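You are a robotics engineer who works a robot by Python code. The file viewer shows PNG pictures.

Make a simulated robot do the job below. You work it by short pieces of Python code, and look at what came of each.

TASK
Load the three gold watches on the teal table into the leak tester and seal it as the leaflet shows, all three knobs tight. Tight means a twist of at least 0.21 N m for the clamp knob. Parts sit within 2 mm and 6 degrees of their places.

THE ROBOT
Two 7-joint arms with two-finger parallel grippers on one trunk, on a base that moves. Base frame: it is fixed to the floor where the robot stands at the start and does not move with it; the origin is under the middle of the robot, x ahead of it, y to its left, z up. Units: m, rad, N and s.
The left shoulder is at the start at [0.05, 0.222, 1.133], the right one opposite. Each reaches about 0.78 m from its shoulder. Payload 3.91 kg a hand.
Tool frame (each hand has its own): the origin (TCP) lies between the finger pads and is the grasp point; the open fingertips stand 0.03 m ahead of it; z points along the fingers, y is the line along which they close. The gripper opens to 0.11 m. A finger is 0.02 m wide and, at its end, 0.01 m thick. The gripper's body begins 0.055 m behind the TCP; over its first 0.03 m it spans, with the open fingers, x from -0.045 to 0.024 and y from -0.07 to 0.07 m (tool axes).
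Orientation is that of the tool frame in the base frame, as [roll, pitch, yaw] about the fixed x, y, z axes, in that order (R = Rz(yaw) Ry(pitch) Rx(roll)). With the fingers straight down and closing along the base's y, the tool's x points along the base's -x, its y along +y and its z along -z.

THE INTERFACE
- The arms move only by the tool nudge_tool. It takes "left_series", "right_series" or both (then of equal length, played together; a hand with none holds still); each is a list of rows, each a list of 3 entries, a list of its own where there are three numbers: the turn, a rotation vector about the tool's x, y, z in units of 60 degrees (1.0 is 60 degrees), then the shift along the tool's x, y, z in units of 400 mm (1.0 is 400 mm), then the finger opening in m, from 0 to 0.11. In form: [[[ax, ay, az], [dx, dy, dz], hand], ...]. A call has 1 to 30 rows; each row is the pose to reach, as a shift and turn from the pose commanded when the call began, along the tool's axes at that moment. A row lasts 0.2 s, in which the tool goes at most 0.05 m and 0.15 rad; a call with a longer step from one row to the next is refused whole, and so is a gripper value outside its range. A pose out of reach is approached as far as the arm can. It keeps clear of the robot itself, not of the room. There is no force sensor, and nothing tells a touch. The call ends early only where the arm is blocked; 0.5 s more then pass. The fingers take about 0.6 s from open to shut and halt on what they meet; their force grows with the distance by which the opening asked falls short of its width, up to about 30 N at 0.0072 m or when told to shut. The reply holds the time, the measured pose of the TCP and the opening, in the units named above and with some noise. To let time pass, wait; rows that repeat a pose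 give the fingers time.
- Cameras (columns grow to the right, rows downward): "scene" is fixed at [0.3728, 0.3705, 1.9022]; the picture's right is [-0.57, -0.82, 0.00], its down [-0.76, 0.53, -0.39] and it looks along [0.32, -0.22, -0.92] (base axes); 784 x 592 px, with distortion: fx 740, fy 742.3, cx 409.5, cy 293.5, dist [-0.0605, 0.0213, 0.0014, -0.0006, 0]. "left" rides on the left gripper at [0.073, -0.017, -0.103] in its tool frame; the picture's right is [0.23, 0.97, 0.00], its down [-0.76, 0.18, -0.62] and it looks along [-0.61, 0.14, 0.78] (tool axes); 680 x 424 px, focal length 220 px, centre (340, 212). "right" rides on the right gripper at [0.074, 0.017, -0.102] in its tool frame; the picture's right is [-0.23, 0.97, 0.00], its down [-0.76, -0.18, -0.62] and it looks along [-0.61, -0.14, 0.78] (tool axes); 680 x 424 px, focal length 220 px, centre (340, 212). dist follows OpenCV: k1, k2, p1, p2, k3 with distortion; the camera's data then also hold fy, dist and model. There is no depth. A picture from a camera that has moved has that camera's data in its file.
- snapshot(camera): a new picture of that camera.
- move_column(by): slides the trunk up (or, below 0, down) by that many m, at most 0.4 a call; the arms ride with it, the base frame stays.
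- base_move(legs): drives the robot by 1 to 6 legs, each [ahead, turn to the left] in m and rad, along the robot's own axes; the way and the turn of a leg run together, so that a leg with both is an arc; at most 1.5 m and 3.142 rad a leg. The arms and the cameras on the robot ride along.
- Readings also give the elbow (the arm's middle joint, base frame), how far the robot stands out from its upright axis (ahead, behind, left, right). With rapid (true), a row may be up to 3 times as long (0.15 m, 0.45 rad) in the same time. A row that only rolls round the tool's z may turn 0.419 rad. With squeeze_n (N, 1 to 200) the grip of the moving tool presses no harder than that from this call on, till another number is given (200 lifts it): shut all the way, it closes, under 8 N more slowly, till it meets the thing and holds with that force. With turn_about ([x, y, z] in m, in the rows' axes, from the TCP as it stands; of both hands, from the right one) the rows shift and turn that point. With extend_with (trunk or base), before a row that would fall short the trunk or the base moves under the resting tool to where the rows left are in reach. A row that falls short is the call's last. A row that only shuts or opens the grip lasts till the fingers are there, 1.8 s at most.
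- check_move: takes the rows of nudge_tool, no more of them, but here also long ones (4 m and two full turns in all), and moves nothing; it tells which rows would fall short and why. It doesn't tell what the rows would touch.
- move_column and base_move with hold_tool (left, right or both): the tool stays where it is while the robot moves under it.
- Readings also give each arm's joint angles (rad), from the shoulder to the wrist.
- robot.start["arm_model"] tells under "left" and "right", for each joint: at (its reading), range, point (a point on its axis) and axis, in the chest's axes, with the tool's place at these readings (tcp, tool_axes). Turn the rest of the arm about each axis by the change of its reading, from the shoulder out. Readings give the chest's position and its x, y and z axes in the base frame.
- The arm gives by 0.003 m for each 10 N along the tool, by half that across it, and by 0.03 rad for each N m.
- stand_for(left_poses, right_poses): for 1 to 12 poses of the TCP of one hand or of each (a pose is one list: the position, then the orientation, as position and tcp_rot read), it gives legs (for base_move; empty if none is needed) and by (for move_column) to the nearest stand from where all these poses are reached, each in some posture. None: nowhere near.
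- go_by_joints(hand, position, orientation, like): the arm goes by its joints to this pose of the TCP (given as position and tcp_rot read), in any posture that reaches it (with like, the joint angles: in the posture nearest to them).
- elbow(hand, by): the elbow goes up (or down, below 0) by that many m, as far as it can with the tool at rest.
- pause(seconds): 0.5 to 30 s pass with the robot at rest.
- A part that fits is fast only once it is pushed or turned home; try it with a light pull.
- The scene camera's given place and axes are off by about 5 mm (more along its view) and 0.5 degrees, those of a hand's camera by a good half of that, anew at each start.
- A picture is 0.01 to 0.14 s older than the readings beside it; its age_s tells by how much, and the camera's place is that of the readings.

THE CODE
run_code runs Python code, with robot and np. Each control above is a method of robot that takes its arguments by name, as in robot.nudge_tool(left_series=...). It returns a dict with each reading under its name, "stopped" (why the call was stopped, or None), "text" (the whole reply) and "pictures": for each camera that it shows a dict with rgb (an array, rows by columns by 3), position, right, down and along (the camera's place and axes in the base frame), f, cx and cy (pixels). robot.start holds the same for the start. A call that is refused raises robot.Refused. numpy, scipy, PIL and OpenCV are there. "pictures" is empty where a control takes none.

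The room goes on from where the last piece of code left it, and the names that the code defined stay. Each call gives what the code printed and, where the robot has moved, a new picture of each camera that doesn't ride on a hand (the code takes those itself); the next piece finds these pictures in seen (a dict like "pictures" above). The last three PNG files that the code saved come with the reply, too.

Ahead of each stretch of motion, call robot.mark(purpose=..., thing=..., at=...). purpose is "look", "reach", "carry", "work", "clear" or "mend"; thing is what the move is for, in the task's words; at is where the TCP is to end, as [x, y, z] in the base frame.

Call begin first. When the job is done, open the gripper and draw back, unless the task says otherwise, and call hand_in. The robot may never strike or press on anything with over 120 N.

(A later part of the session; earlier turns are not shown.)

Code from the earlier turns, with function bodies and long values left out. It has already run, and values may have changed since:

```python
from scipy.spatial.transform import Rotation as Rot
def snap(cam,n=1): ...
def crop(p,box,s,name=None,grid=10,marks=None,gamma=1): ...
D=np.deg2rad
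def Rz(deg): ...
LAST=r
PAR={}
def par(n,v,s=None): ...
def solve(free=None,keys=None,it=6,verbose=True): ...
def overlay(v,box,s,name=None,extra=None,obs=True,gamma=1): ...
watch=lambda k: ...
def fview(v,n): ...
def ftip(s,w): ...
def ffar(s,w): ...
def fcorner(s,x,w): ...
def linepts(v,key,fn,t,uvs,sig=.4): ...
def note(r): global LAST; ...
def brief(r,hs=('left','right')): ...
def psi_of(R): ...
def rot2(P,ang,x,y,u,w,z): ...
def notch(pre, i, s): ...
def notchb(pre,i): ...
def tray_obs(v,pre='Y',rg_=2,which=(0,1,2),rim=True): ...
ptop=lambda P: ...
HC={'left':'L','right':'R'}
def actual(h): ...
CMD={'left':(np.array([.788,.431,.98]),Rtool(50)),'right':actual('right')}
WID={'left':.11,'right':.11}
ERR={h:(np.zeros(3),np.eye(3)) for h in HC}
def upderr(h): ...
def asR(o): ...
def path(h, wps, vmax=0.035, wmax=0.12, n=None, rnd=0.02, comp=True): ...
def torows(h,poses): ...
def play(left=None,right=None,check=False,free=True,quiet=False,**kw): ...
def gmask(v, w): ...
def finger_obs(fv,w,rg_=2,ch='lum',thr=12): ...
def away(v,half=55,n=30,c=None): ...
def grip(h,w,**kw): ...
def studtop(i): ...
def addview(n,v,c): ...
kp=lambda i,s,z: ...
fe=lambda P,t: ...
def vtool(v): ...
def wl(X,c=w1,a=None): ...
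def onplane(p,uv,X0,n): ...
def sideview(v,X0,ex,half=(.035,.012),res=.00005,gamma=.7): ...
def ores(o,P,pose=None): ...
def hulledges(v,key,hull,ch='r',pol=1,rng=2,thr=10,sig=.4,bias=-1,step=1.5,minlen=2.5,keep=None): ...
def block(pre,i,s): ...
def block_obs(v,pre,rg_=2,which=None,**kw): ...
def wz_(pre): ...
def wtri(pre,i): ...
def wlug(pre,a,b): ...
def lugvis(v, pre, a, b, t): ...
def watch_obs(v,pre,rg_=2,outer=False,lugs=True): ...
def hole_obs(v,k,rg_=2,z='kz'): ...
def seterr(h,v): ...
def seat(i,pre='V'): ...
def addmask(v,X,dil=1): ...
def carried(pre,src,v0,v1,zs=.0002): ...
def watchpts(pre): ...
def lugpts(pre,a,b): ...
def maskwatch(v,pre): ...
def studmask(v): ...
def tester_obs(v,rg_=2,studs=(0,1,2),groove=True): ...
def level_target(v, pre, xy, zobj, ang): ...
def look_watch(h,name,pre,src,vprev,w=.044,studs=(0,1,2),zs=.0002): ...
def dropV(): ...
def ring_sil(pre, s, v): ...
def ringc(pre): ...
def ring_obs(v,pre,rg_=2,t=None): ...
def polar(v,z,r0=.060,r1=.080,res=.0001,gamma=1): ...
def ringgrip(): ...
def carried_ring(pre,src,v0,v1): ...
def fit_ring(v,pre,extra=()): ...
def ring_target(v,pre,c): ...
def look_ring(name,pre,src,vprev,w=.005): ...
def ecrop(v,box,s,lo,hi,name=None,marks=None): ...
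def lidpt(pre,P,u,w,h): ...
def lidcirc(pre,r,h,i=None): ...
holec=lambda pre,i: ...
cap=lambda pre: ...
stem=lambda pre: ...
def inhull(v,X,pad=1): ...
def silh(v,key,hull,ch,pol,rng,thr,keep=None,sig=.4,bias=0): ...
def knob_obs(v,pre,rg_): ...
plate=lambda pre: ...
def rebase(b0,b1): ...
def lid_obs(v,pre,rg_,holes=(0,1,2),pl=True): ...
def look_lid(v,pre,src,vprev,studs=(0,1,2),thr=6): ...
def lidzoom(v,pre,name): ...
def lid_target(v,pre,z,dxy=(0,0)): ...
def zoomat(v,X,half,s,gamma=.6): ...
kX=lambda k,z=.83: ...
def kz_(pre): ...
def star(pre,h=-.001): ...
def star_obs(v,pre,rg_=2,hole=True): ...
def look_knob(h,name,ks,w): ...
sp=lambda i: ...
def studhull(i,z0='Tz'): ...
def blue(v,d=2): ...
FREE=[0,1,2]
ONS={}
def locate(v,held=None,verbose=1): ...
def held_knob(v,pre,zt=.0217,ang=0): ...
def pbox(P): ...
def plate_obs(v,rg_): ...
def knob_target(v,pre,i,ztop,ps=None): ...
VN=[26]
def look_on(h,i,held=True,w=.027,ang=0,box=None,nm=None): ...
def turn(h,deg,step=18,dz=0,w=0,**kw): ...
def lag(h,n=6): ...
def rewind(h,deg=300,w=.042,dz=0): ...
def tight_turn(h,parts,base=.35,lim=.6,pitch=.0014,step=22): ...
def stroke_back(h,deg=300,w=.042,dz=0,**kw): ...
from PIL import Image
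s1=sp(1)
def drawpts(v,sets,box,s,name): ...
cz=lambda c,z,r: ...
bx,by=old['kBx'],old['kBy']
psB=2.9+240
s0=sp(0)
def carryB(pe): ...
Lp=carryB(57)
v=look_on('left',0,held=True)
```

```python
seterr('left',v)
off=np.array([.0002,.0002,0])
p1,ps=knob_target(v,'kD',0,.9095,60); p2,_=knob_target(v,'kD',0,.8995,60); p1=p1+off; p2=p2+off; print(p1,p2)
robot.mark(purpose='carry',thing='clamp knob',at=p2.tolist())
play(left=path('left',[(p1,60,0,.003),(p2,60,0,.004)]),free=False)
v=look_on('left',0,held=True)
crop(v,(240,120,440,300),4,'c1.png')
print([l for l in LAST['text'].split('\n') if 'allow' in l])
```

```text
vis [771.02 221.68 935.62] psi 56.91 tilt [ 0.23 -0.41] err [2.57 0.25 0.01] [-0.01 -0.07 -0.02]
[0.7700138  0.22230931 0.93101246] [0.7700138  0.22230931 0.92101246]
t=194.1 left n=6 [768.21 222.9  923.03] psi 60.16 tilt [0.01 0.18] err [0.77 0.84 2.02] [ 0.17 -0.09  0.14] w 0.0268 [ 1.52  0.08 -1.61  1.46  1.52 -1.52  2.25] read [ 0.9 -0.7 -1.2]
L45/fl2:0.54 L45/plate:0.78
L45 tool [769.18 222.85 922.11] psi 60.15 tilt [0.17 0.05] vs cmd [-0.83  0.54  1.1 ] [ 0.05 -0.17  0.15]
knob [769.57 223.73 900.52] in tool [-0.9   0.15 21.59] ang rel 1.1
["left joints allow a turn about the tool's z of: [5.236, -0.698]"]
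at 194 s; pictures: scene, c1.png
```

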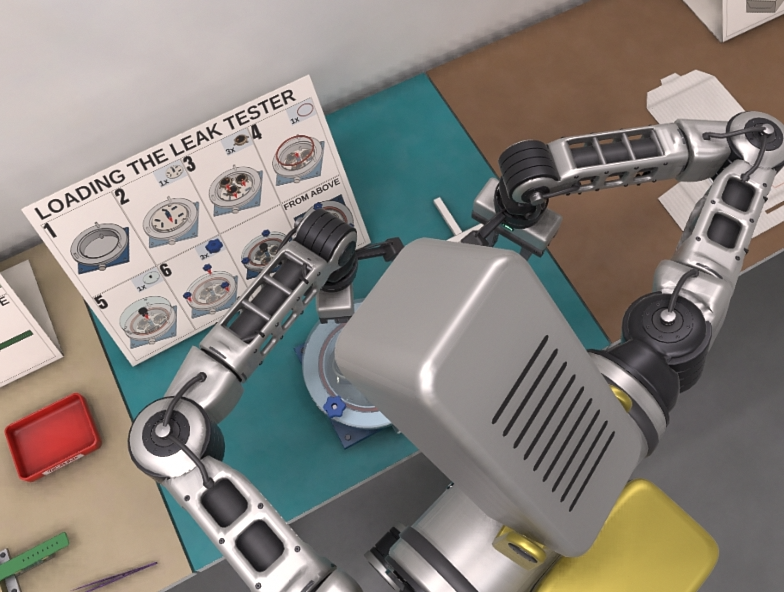

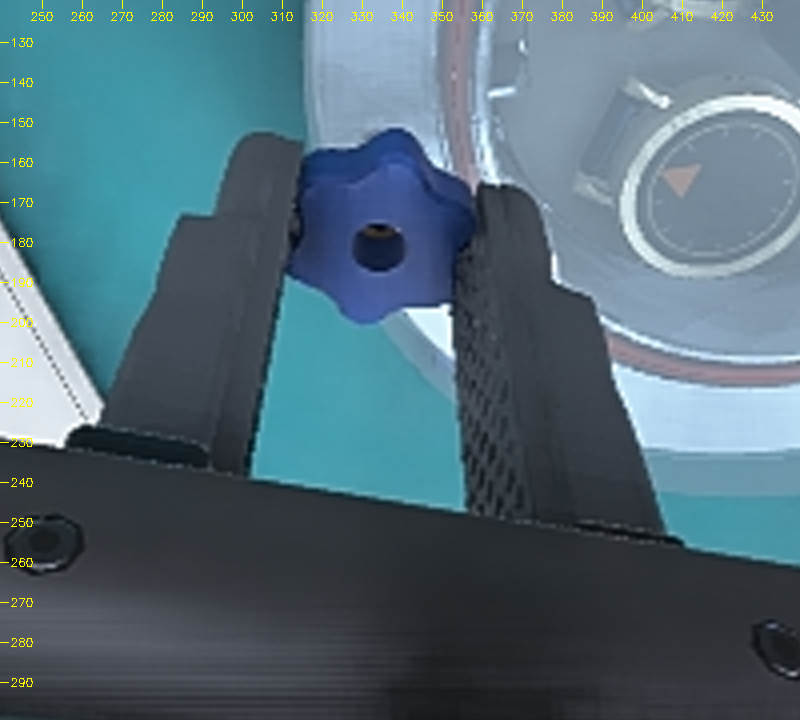

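```python
robot.mark(purpose='work',thing='clamp knob',at=[s0[0],s0[1],.921])
turn('left',290,step=22)
stroke_back('left',dz=-.0005,squeeze_n=16)
turn('left',300,step=22)
v=look_on('left',0,held=True)
crop(v,(240,120,440,300),4,'c1.png')
print([l for l in LAST['text'].split('\n') if 'allow' in l])
```

```text
t=197.5 left n=15 [768.81 222.22 921.76] psi 130.23 tilt [-0.03  0.04] err [1.37 0.15 0.76] [ 0.02 -0.04  0.21] w 0.0268 [ 1.53  0.08 -1.64  1.46  1.54 -1.5  -2.81] read [-0.1  0.4 -2. ]
t=202.4 left n=17 [768.96 220.89 921.02] psi 70.37 tilt [0.02 0.01] err [ 1.52 -1.18  0.51] [-0.   -0.1   0.35] w 0.0271 [ 1.48  0.08 -1.56  1.46  1.48 -1.57  2.43] read [-0.6  1.3 -1.3]
t=205.8 left n=15 [770.25 221.52 921.59] psi 130.08 tilt [0.03 0.29] err [ 2.8  -0.54  1.09] [ 0.28 -0.11  0.06] w 0.0275 [ 1.51  0.07 -1.63  1.45  1.52 -1.51 -2.81] read [-0.7  1.6 -2.6]
L46/fl:0.29 L46/fl2:0.99 L46/plate:0.30
L46 tool [770.16 222.26 920.33] psi 130.23 tilt [0.21 0.24] vs cmd [ 0.15 -0.05 -0.18] [ 0.24 -0.21  0.23]
knob [769.36 223.28 898.86] in tool [-1.27  0.08 21.47] ang rel -0.5
["left joints allow a turn about the tool's z of: [0.175, -5.76]"]
at 206 s; pictures: scene, c1.png
```

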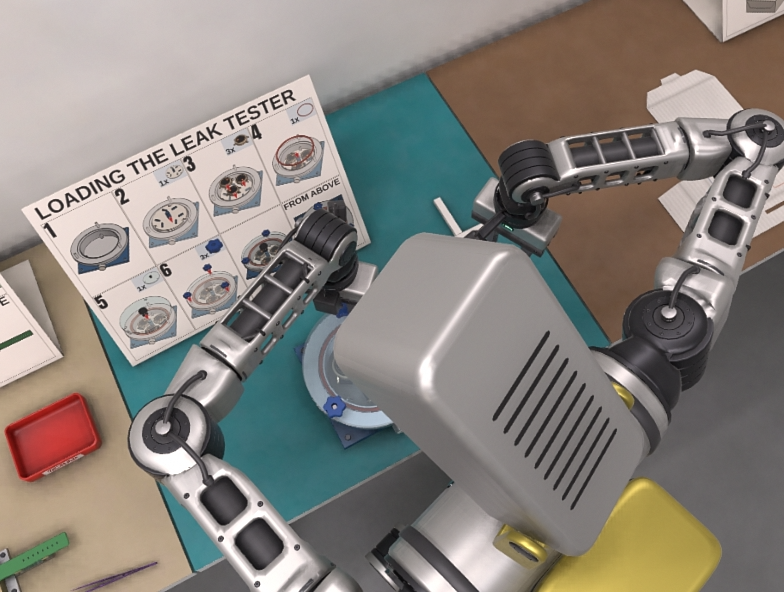

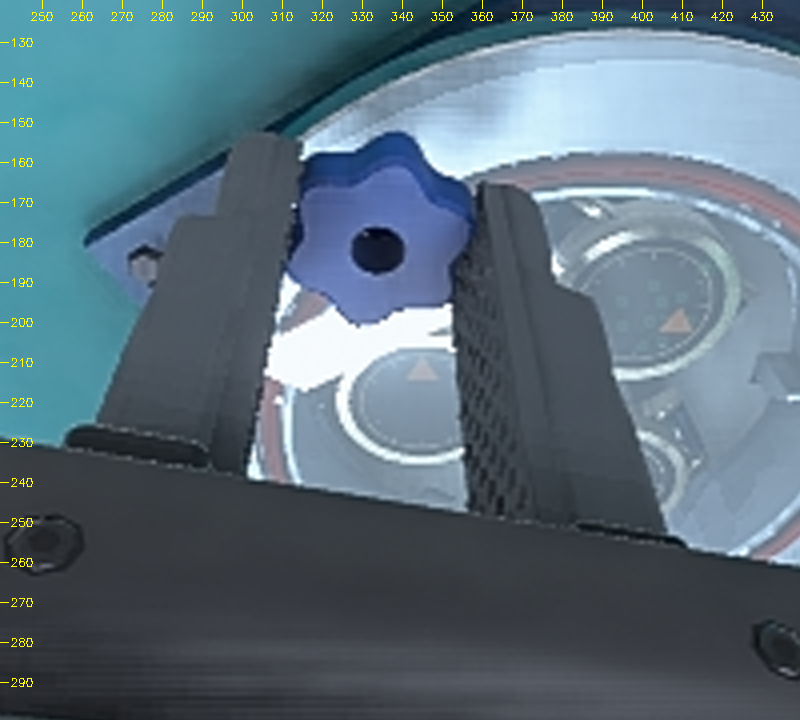

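```python
robot.mark(purpose='work',thing='clamp knob',at=[s0[0],s0[1],.919])
for k in range(2):
    stroke_back('left',dz=-.001,squeeze_n=16)
    turn('left',300,step=22)
    v=look_on('left',0,held=True)
    crop(v,(240,120,440,300),4,'c%d.png'%k)
vB3=v
```

```text
t=210.6 left n=17 [770.02 221.2  920.96] psi 70.40 tilt [-0.03  0.13] err [ 2.58 -0.86  1.46] [ 0.12 -0.05  0.38] w 0.0272 [ 1.39  0.07 -1.47  1.45  1.38 -1.64  2.41] read [-1.   2.1 -1.6]
t=214.1 left n=15 [769.22 221.44 919.12] psi 130.11 tilt [0.08 0.26] err [ 1.77 -0.62 -0.39] [ 0.25 -0.16  0.09] w 0.0273 [ 1.51  0.07 -1.63  1.45  1.52 -1.5  -2.81] read [-0.6  1.9  1. ]
L47/fl2:0.90 L47/plate:0.59
L47 tool [769.84 222.94 919.19] psi 130.42 tilt [0.17 0.17] vs cmd [-0.17  0.63 -0.32] [ 0.17 -0.18  0.42]
knob [769.29 223.71 897.54] in tool [-9.400e-01  2.000e-02  2.166e+01] ang rel 0.2
t=219.0 left n=17 [767.85 221.8  918.66] psi 70.40 tilt [-0.12 -0.1 ] err [ 0.41 -0.26  0.15] [-0.11  0.05  0.39] w 0.0271 [ 1.38  0.07 -1.46  1.45  1.37 -1.64  2.41] read [ 0.4  0.4 -1.2]
t=222.4 left n=15 [769.57 222.51 917.95] psi 130.13 tilt [0.06 0.03] err [ 2.12  0.44 -0.55] [ 0.01 -0.14  0.11] w 0.0274 [ 1.52  0.08 -1.64  1.46  1.52 -1.5  -2.81] read [-0.1  0.5 -1.3]
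L48/fl:0.26 L48/fl2:0.91 L48/plate:0.42
L48 tool [770.23 222.5  917.68] psi 130.41 tilt [ 0.21 -0.08] vs cmd [ 0.21  0.19 -0.83] [-0.08 -0.21  0.41]
knob [769.26 223.47 896.31] in tool [-1.44  0.15 21.37] ang rel -0.3
at 222 s; pictures: scene, c0.png, c1.png
```

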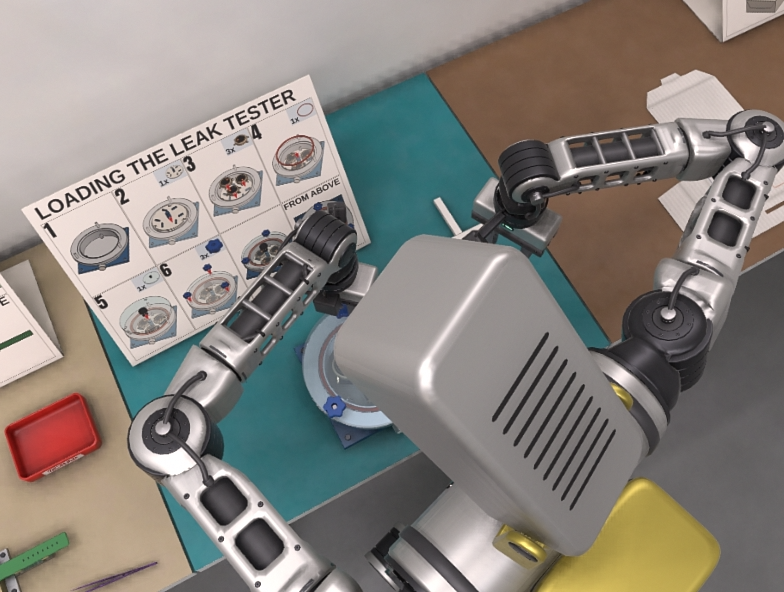

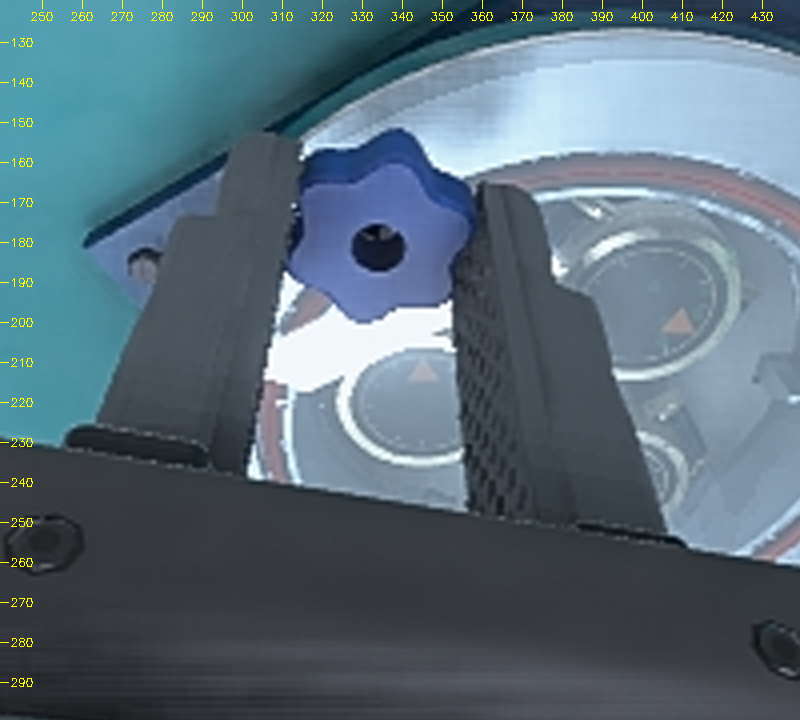

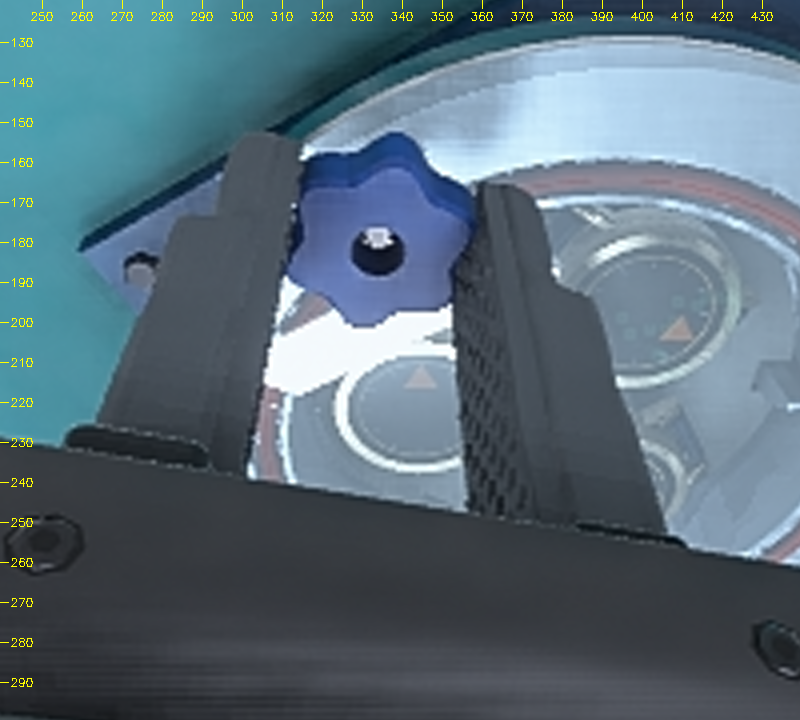

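```python
def torq(h,r=None):
    r=r or LAST
    Rr=Rot.from_euler('xyz',r[h+'_tcp_rot']).as_matrix()
    a=np.rad2deg(Rot.from_matrix(Rr@CMD[h][1].T).as_rotvec())[2]; b=lag(h,1)[0]
    print('   lag read %.2f cam %.2f  w %.4f'%(a,b,r[h+'_gripper_width'])); return (a+b)/2,r[h+'_gripper_width']
print(torq('left'))
robot.mark(purpose='work',thing='clamp knob',at=[s0[0],s0[1],.917])
stroke_back('left',dz=-.001,squeeze_n=16)
for d in (240,60):
    r=turn('left',d,step=22 if d>60 else 12,quiet=True); l,w=torq('left',r)
    if l>.9 or w>.0283: break
v=look_on('left',0,held=True)
crop(v,(240,120,440,300),4,'c1.png')
```

```text
lag read 0.08 cam 0.11  w 0.0274
(np.float64(0.09304599432536326), 0.0274)
t=227.1 left n=17 [769.93 221.63 917.37] psi 70.33 tilt [-0.35  0.09] err [ 2.49 -0.43 -0.14] [0.08 0.28 0.31] w 0.0275 [ 1.39  0.07 -1.48  1.45  1.39 -1.63  2.41] read [-0.7  1.3 -0.5]
   lag read 0.29 cam 0.48  w 0.0274
   lag read 0.36 cam 0.39  w 0.0275
L49/fl:0.25 L49/fl2:0.87 L49/plate:0.63
L49 tool [770.02 222.63 916.87] psi 130.54 tilt [-0.    0.04] vs cmd [ 0.    0.32 -0.65] [0.04 0.   0.54]
knob [769.25 223.34 895.5 ] in tool [-1.02  0.13 21.37] ang rel 0.5
at 232 s; pictures: scene, c1.png
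```

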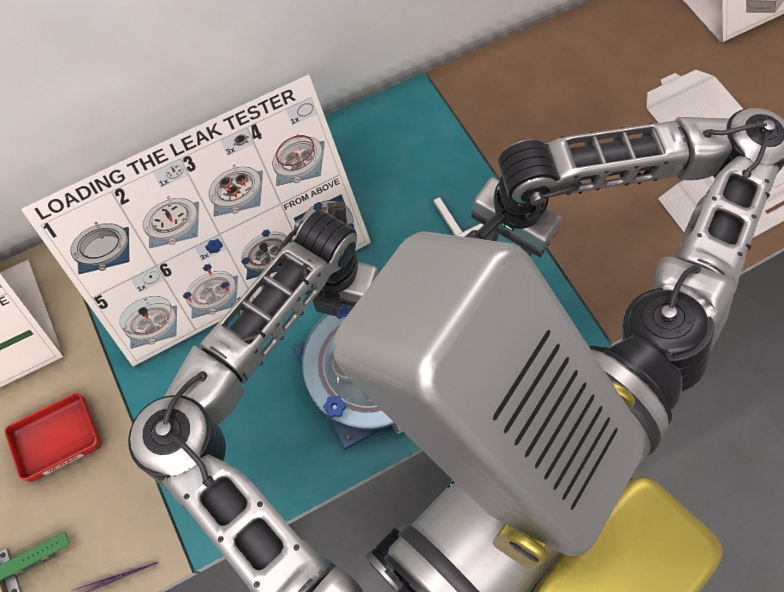

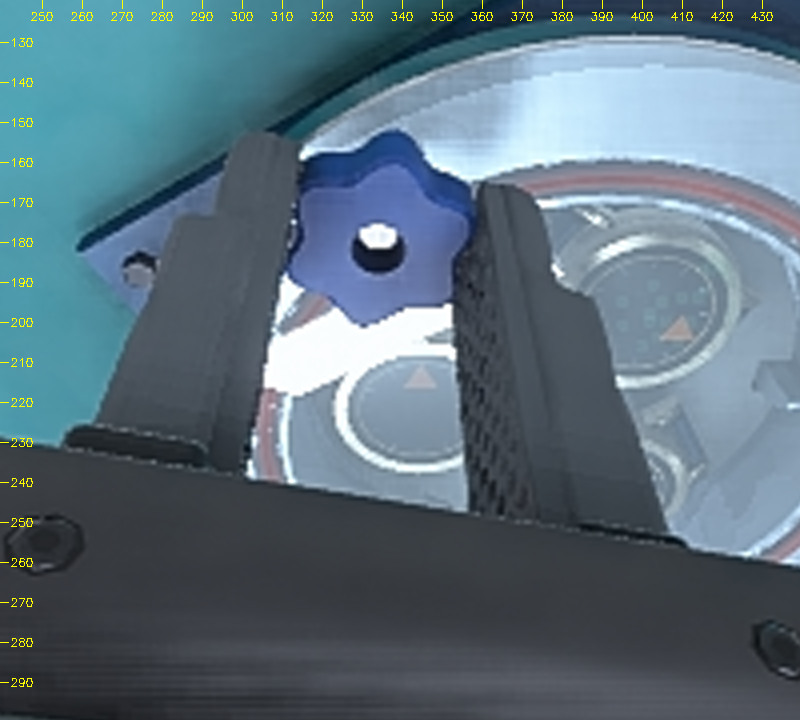

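```python
robot.mark(purpose='work',thing='clamp knob',at=[s0[0],s0[1],.917])
stroke_back('left',deg=240,dz=-.0004,squeeze_n=16)
print(torq('left')); tot=0
for d in (30,30,30,30):
    r=turn('left',d,step=10,quiet=True); tot+=d; print(tot,end=''); l,w=torq('left',r)
    if l>.95 or w>.0283: break
v=look_on('left',0,held=True)
crop(v,(240,120,440,300),4,'c1.png')
```

```text
t=236.9 left n=14 [768.3  223.17 917.19] psi 10.71 tilt [0.13 0.44] err [0.86 1.11 0.09] [ 0.43 -0.21  0.7 ] w 0.0274 [ 1.41  0.07 -1.52  1.45  1.4  -1.6   1.38] read [0.7 0.4 0.6]
   lag read 0.56 cam 0.70  w 0.0274
(np.float64(0.6274470833924217), 0.0274)
30   lag read 0.64 cam 0.63  w 0.0307
L50/qin:0.36 L50/rin:0.45
L50 tool [768.75 223.31 918.23] psi -19.38 tilt [0.06 0.05] vs cmd [-1.27  1.    1.11] [ 0.05 -0.06  0.62]
knob [769.38 223.2  896.5 ] in tool [-0.62  0.08 21.73] ang rel -4.6
at 238 s; pictures: scene, c1.png
```

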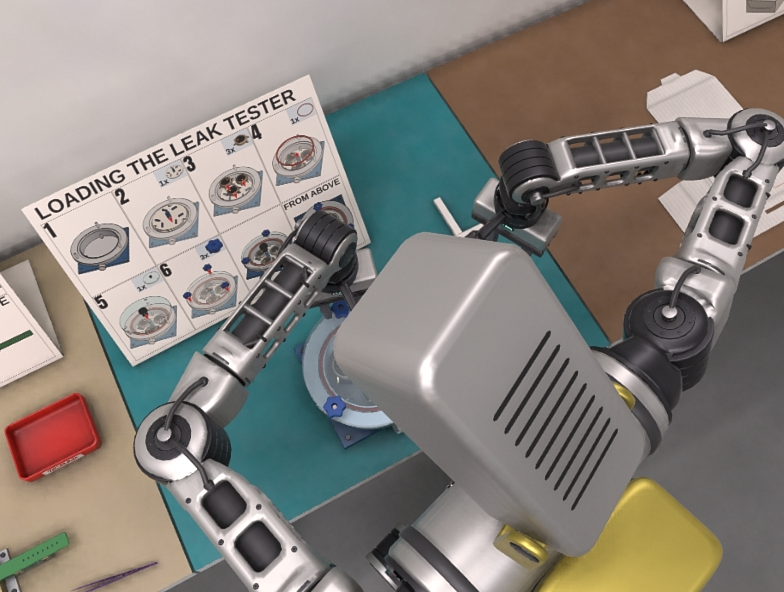

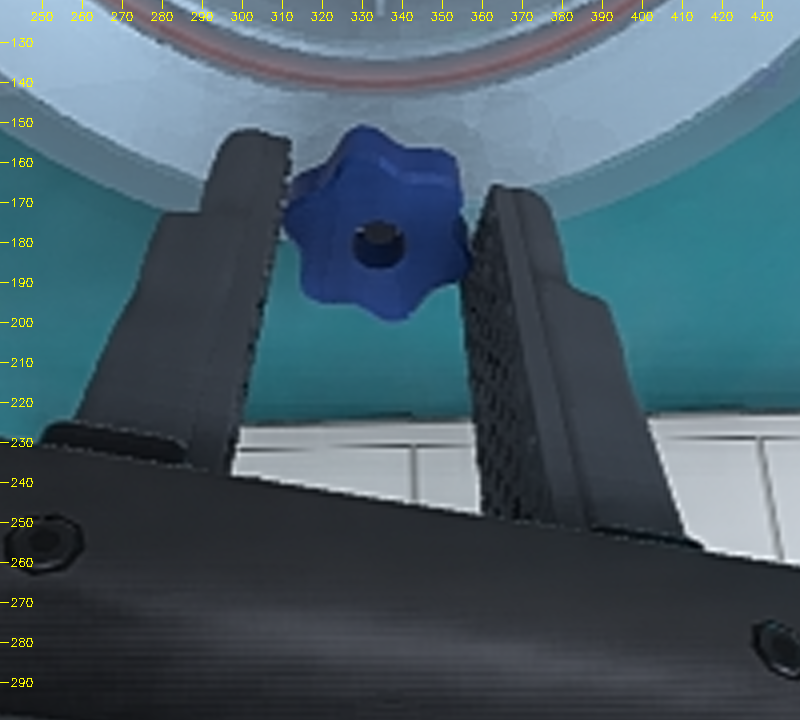

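```python
held_knob(v,'kD',ang=27)
print(np.rad2deg(PAR['kDang'])%60, psi_of(vtool(v)[1])%60)
overlay(v,(295,135,375,215),10,'c1.png')
```

```text
knob [769.35 223.1  896.32] in tool [-6.200e-01 -2.000e-02  2.191e+01] ang rel 24.2
4.839574534418107 40.618521671438586
at 238 s; pictures: c1.png
```

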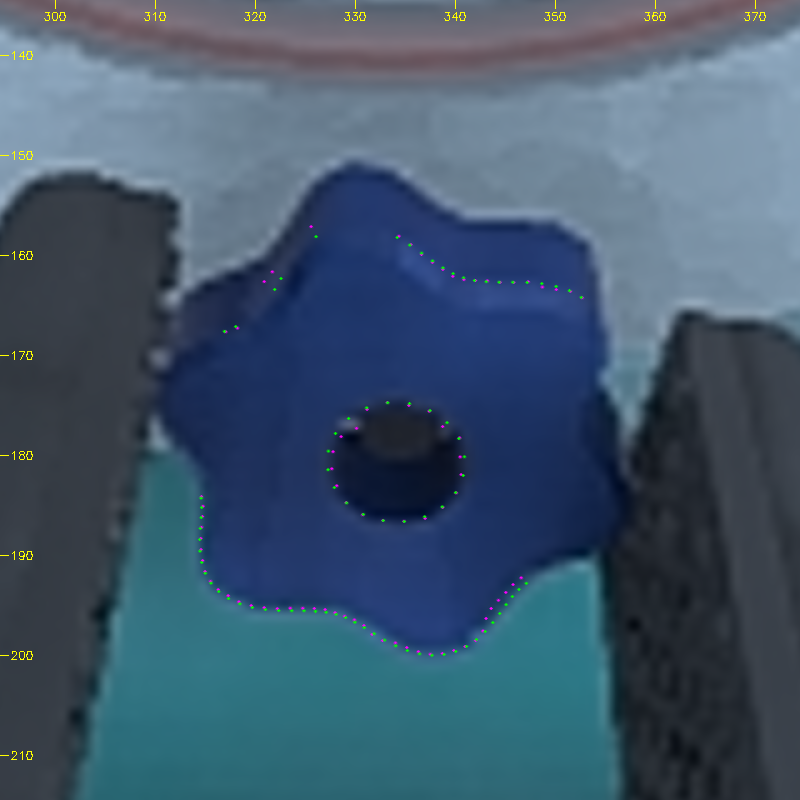

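```python
robot.mark(purpose='work',thing='clamp knob',at=[s0[0],s0[1],.917])
p,R=CMD['left']
play(left=[(p,R,.040),(p,R@Rz(18),.040),(p,R@Rz(35.5),.040),(p,R@Rz(35.5),0)],free=False,squeeze_n=200)
def meas(h,i,ang=0,w=.027):
    name=HC[h]+str(VN[0]); VN[0]+=1; v=snap(h,8); addview(name,v,HC[h]); gmask(v,w)
    o=ONS.pop(i,None); fr=FREE[:]; FREE[:]=[]
    locate(v,held='x',verbose=0); FREE[:]=fr
    if o: ONS[i]=o
    p,R=vtool(v); lv=np.rad2deg(Rot.from_matrix(R@CMD[h][1].T).as_rotvec())[2]
    held_knob(v,'kD',ang=ang); print('   vis lag %.2f  knob ang %.1f'%(lv,np.rad2deg(PAR['kDang'])%60)); torq(h)
    return v
v0=meas('left',0)
turn('left',8,step=4,quiet=True)
v1=meas('left',0)
Image.fromarray(np.hstack([crop(x,(295,135,375,215),8) for x in (v0,v1)])).save('c1.png')
```

```text
t=240.0 left n=4 [768.49 223.69 918.79] psi -55.27 tilt [0.24 0.28] err [1.04 1.63 1.68] [ 0.27 -0.31  0.21] w 0.0271 [ 1.44  0.08 -1.55  1.45  1.44 -1.57  0.23] read [ 1.  -0.3 -1.2]
knob [769.3  223.43 896.72] in tool [ 0.2   0.08 21.66] ang rel -0.1
   vis lag 0.19  knob ang 4.6
   lag read 0.16 cam 0.21  w 0.0271
knob [769.31 223.15 896.64] in tool [ 0.18  0.06 21.67] ang rel 0.4
   vis lag 1.19  knob ang 58.1
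   lag read 1.22 cam 1.34  w 0.0271
at 241 s; pictures: scene, c1.png
```

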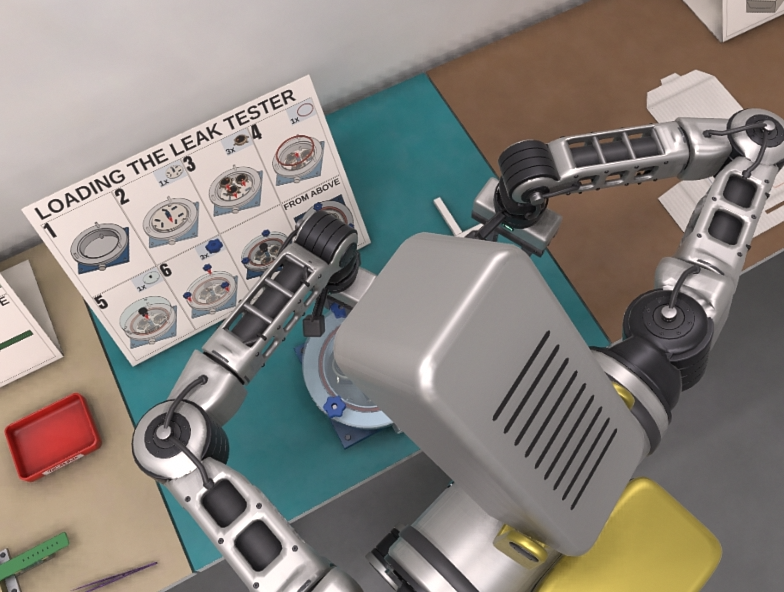

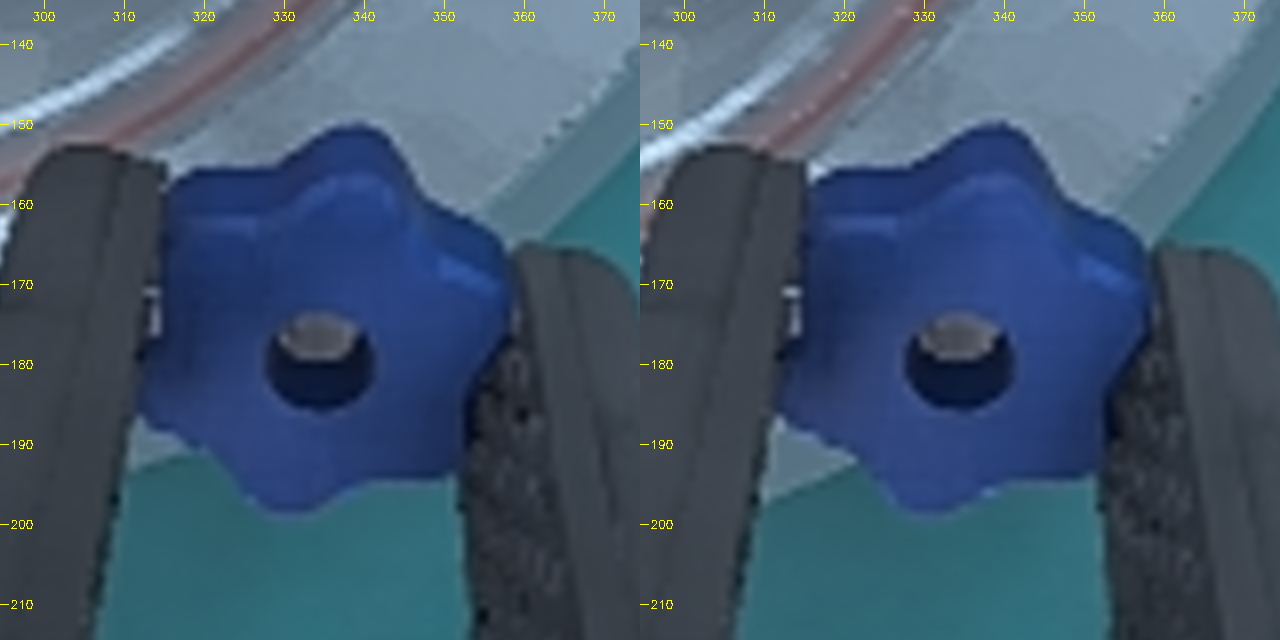

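```python
ONS[0]='kB'; FREE[:]=[]
p,R=CMD['left']; ERR['left']=(np.array([.0012,.0002,.0003]),np.eye(3))
pl=p+ERR['left'][0]; print(pl)
Lp=[(p,R,.042)]; WID['left']=.042
Lp+=path('left',[(pl+[0,0,.038],-62.5,.042,.02),((s1[0],s1[1],.957),-60,.042),((s1[0],s1[1],.935),-60,.042,.015)],wmax=.14)
for l in Lp: print(l[0].round(3),round(psi_of(l[1])))
t=robot.check_move(left_series=torows('left',Lp))['text']; print(t)
if 'short' not in t:
    robot.mark(purpose='reach',thing='clamp knob',at=[s1[0],s1[1],.918])
    play(Lp)
    name='L%d'%VN[0]; VN[0]+=1; v=snap('left',8); addview(name,v,'L'); gmask(v,.042); locate(v); seterr('left',v)
    zt=vtool(v)[0][2]-.8966
    par('kEx',s1[0]);par('kEy',s1[1]);par('kEz',.8966,.0003);par('kEang',0.)
    for rg_ in (2.5,1.5):
        star_obs(v,'kE',rg_); solve(free=lambda n:n in['kE'+c for c in('x','y','z','ang')],keys=lambda k:k[0]==v['name'] and k[1].startswith('kE'),verbose=0,it=3)
    print([PAR['kE'+c] for c in 'xyz'],np.rad2deg(PAR['kEang']))
    overlay(v,(200,80,480,280),4,'c1.png')
```

```text
[0.76864293 0.22226265 0.91740636]
[0.767 0.222 0.917] -63
[0.767 0.222 0.923] -63
[0.767 0.222 0.939] -63
[0.76  0.228 0.952] -62
[0.739 0.243 0.955] -62
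[0.714 0.262 0.956] -61
[0.688 0.281 0.956] -61
[0.664 0.3   0.956] -60
[0.65 0.31 0.95] -60
[0.648 0.311 0.939] -60
[0.648 0.311 0.935] -60
every row is in reach
t=243.8 left n=11 [649.24 310.72 937.02] psi -59.99 tilt [0.   0.29] err [ 1.21 -0.48  2.32] [ 0.29 -0.    0.01] w 0.042 [ 1.44  0.48 -1.54  2.13  1.46 -1.61  0.42] read [ 0.5  0.7 -0.9]
L53/fl2:0.90
vis [649.24 310.91 936.34] psi -59.97 tilt [-0.05  0.38] err [ 1.2  -0.29  1.64] [0.38 0.05 0.03]
[np.float64(0.6492637025542581), np.float64(0.3110709630345687), np.float64(0.8962986138062915)] 0.43802451381021934
at 244 s; pictures: scene, c1.png
```

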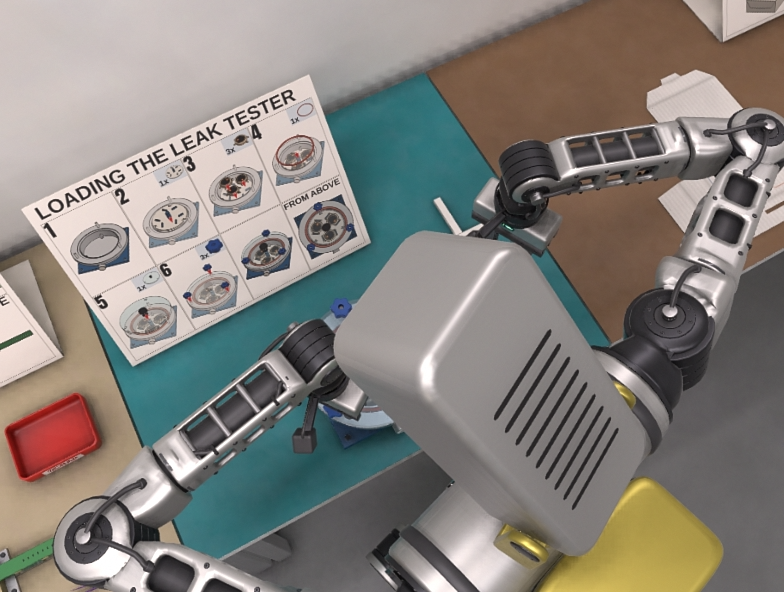

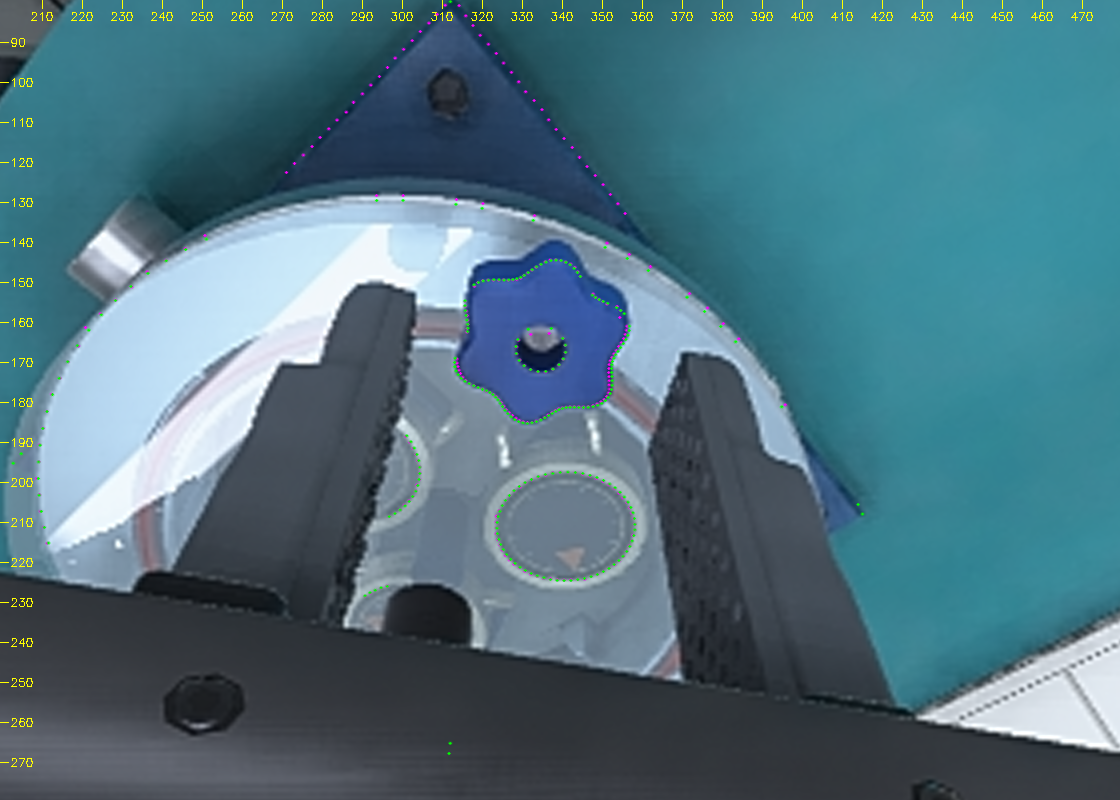

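```python
Lp=path('left',[((PAR['kEx'],PAR['kEy'],.918),-59.6,.040,.01)]); Lp.append((Lp[-1][0],Lp[-1][1],0))
play(Lp,free=False,squeeze_n=200)
v0=meas('left',1); b0=torq('left')[0]
robot.mark(purpose='work',thing='clamp knob',at=[s1[0],s1[1],.918])
tot=0
for d in (14,9,9,9,9,9,9):
    r=turn('left',d,step=5,quiet=True); tot+=d; print(tot,end=''); l,w=torq('left',r)
    if l-b0>.8 or w>.0279: break
v1=meas('left',1)
Image.fromarray(np.hstack([crop(x,(295,135,375,215),8) for x in (v0,v1)])).save('c1.png')
```

```text
t=245.6 left n=5 [647.82 312.33 917.74] psi -59.66 tilt [-0.29 -0.42] err [-0.24  0.97  1.38] [-0.04  0.34 -0.03] w 0.0269 [ 1.44  0.49 -1.58  2.13  1.44 -1.56  0.42] read [ 0.9 -1.1 -0.3]
knob [649.38 311.72 896.23] in tool [-0.4   0.07 21.76] ang rel 1.1
   vis lag -0.11  knob ang 1.4
   lag read -0.28 cam -0.03  w 0.0269
   lag read -0.28 cam -0.03  w 0.0269
14   lag read 0.95 cam 0.95  w 0.0269
knob [649.46 310.93 895.67] in tool [-0.44  0.11 21.82] ang rel 1.0
   vis lag 0.93  knob ang 48.3
   lag read 0.95 cam 0.95  w 0.0269
at 247 s; pictures: scene, c1.png
```

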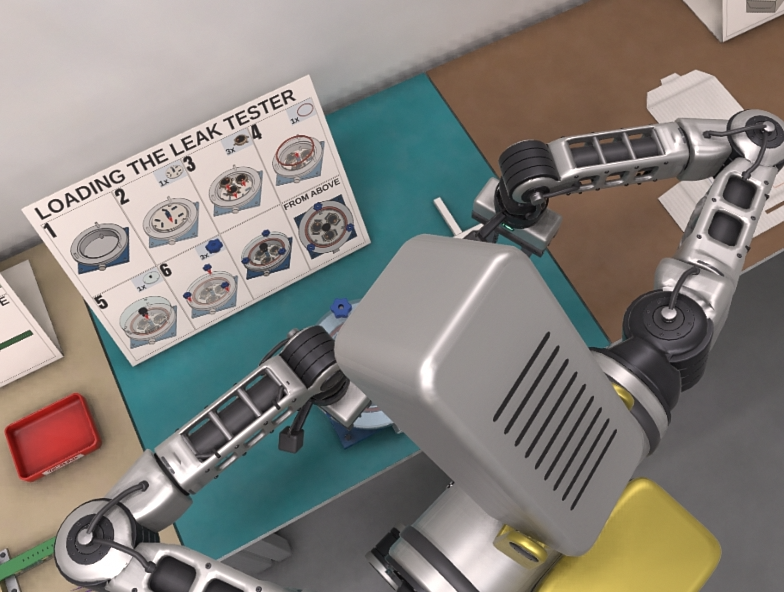

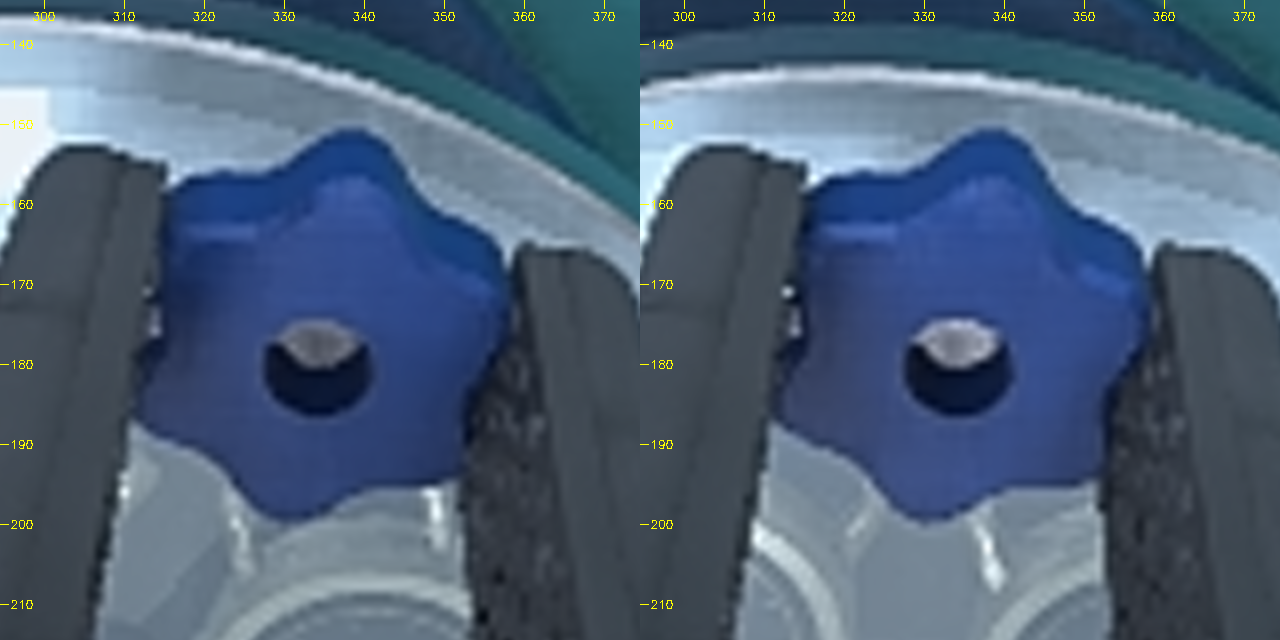

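```python
p,R=CMD['left']; pl=p+ERR['left'][0]; psl=psi_of(ERR['left'][1]@R); s2=sp(2)
Lp=[(p,R,.045)]; WID['left']=.045
Lp+=path('left',[(pl+[0,0,.04],psl,.045,.02),((.66,.40,.975),psl,.06),((.68,.50,.99),psl,.07)],wmax=.14)
ERR['right']=(np.array([.0023,-.0014,-.0015]),ERR['right'][1])
Rr=[(CMD['right'][0],CMD['right'][1],.042)]*3+path('right',[((.655,.10,.957),-69,.042),((s2[0],s2[1],.955),-69,.042,.025),((s2[0],s2[1],.935),-69,.042,.015)],wmax=.14)
print(len(Lp),len(Rr))
N=max(len(Lp),len(Rr))
for k in range(N):
    l=Lp[min(k,len(Lp)-1)]; r=Rr[min(k,len(Rr)-1)]; print(l[0].round(3),r[0].round(3),np.linalg.norm(l[0]-r[0]).round(3))
Lp+= [Lp[-1]]*(N-len(Lp)); Rr+=[Rr[-1]]*(N-len(Rr))
t=robot.check_move(left_series=torows('left',Lp),right_series=torows('right',Rr))['text']; print(t)
if 'short' not in t:
    robot.mark(purpose='reach',thing='clamp knob',at=[s2[0],s2[1],.918])
    play(Lp,Rr)
    name='R%d'%VN[0]; VN[0]+=1; v=snap('right',8); addview(name,v,'R'); gmask(v,.042); locate(v); seterr('right',v)
    par('kFx',s2[0]);par('kFy',s2[1]);par('kFz',.8966,.0003);par('kFang',D(51.))
    for rg_ in (2.5,1.5):
        star_obs(v,'kF',rg_); solve(free=lambda n:n in['kF'+c for c in('x','y','z','ang')],keys=lambda k:k[0]==v['name'] and k[1].startswith('kF'),verbose=0,it=3)
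    print([PAR['kF'+c] for c in 'xyz'],np.rad2deg(PAR['kFang']))
    overlay(v,(0,0,680,424),2,'c1.png')
```

```text
11 13
[0.648 0.311 0.916] [ 0.688 -0.018  0.959] 0.335
[0.648 0.311 0.922] [ 0.688 -0.018  0.959] 0.334
[0.648 0.311 0.938] [ 0.688 -0.018  0.959] 0.333
[0.649 0.318 0.953] [ 0.685 -0.009  0.959] 0.33
[0.652 0.341 0.962] [0.677 0.017 0.959] 0.325
[0.655 0.372 0.968] [0.668 0.048 0.959] 0.325
[0.66  0.403 0.973] [0.66  0.078 0.958] 0.325
[0.665 0.434 0.978] [0.651 0.105 0.958] 0.329
[0.672 0.464 0.983] [0.643 0.128 0.958] 0.339
[0.677 0.491 0.987] [0.636 0.149 0.957] 0.346
[0.679 0.5   0.988] [0.632 0.161 0.951] 0.344
[0.679 0.5   0.988] [0.631 0.164 0.941] 0.343
[0.679 0.5   0.988] [0.631 0.164 0.936] 0.344
every row is in reach
t=250.6 left n=13 [679.48 500.16 990.  ] psi -73.46 tilt [ 0.34 -0.34] err [ 0.68 -0.14  1.64] [ 0.05 -0.29  0.17] w 0.0697 [ 1.54  1.05 -1.44  2.07  1.61 -1.66 -0.44] read [-2.  -0.1 -1.6]
t=250.6 right n=13 [632.93 161.82 936.13] psi -68.90 tilt [-0.02 -0.41] err [ 2.24 -2.12 -0.37] [0.17 0.16 0.49] w 0.0419 [ 1.34  0.6  -1.46  2.34 -1.72  1.69 -0.04] read [-1.2  0.6 -2. ]
R56/pin:0.39 R56/qin:0.29 R56/rin:0.29
vis [632.51 162.76 935.72] psi -68.86 tilt [-0.01 -0.48] err [ 1.82 -1.18 -0.78] [0.1  0.16 0.53]
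[np.float64(0.6328648148818801), np.float64(0.16324971544120168), np.float64(0.8964714443290718)] 51.352726269904
at 251 s; pictures: scene, c1.png
```

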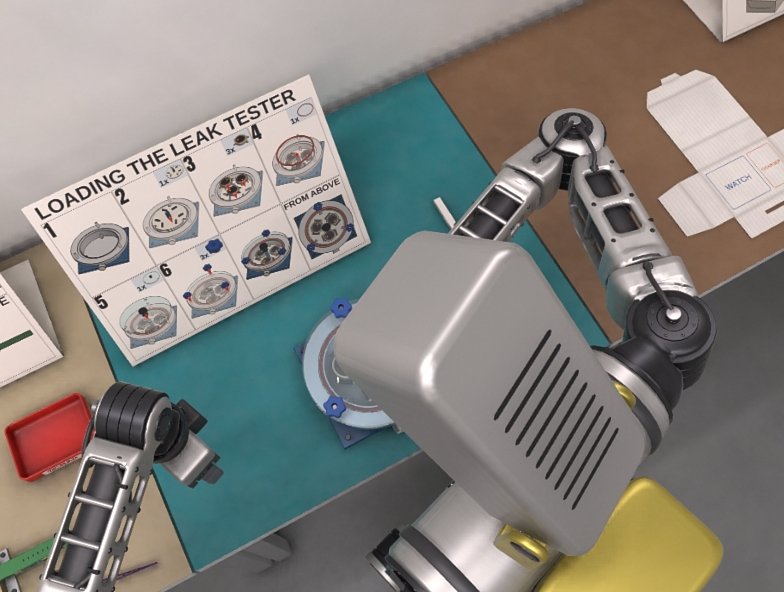

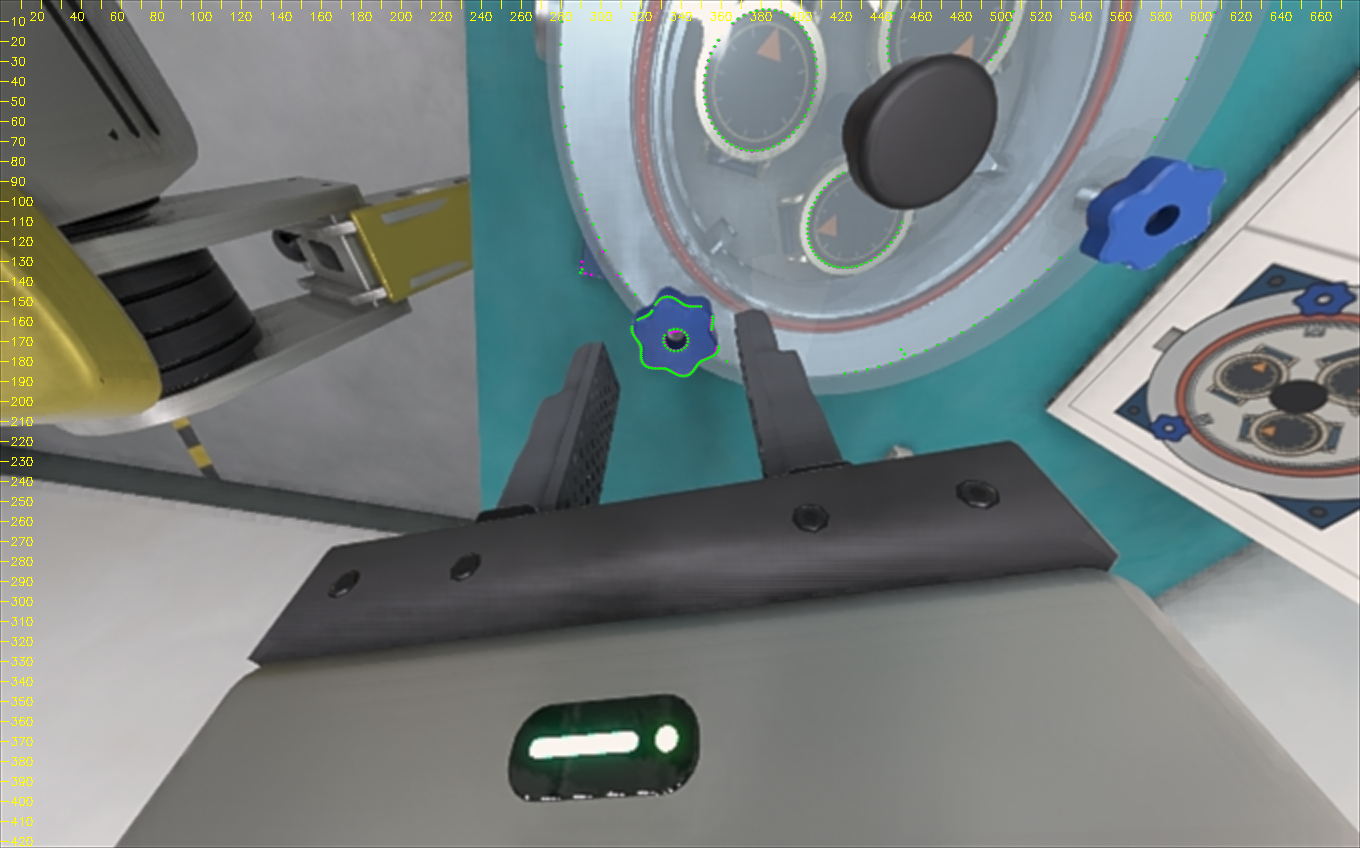

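```python
Rr=path('right',[((PAR['kFx'],PAR['kFy'],.918),-68.7,.040,.01)]); Rr.append((Rr[-1][0],Rr[-1][1],0))
play(right=Rr,free=False,squeeze_n=200)
v0=meas('right',2); b0=min(torq('right')[0],.3)
robot.mark(purpose='work',thing='clamp knob',at=[s2[0],s2[1],.918])
tot=0
for d in (9,7,7,7,7,7,7):
    r=turn('right',d,step=5,quiet=True); tot+=d; print(tot,end=''); l,w=torq('right',r)
    if l-max(b0,.15)>.85 or w>.0279: break
v1=meas('right',2)
Image.fromarray(np.hstack([crop(x,(295,135,375,215),8) for x in (v0,v1)])).save('c1.png')
```

```text
t=252.2 right n=5 [634.04 161.85 917.65] psi -68.85 tilt [ 0.22 -0.  ] err [ 2.99 -2.58 -1.13] [ 0.09 -0.06  0.39] w 0.0268 [ 1.3   0.61 -1.5   2.34 -1.8   1.66 -0.05] read [-1.7  1.6 -1.9]
knob [632.93 162.96 896.13] in tool [ 0.05 -0.31 21.52] ang rel -0.0
   vis lag 0.47  knob ang 51.2
   lag read 0.61 cam 0.39  w 0.0268
   lag read 0.61 cam 0.39  w 0.0268
9   lag read 1.19 cam 1.21  w 0.0268
knob [632.96 163.14 896.17] in tool [ 2.00e-02 -2.40e-01  2.16e+01] ang rel 0.2
   vis lag 1.18  knob ang 43.2
   lag read 1.19 cam 1.21  w 0.0268
at 253 s; pictures: scene, c1.png
```

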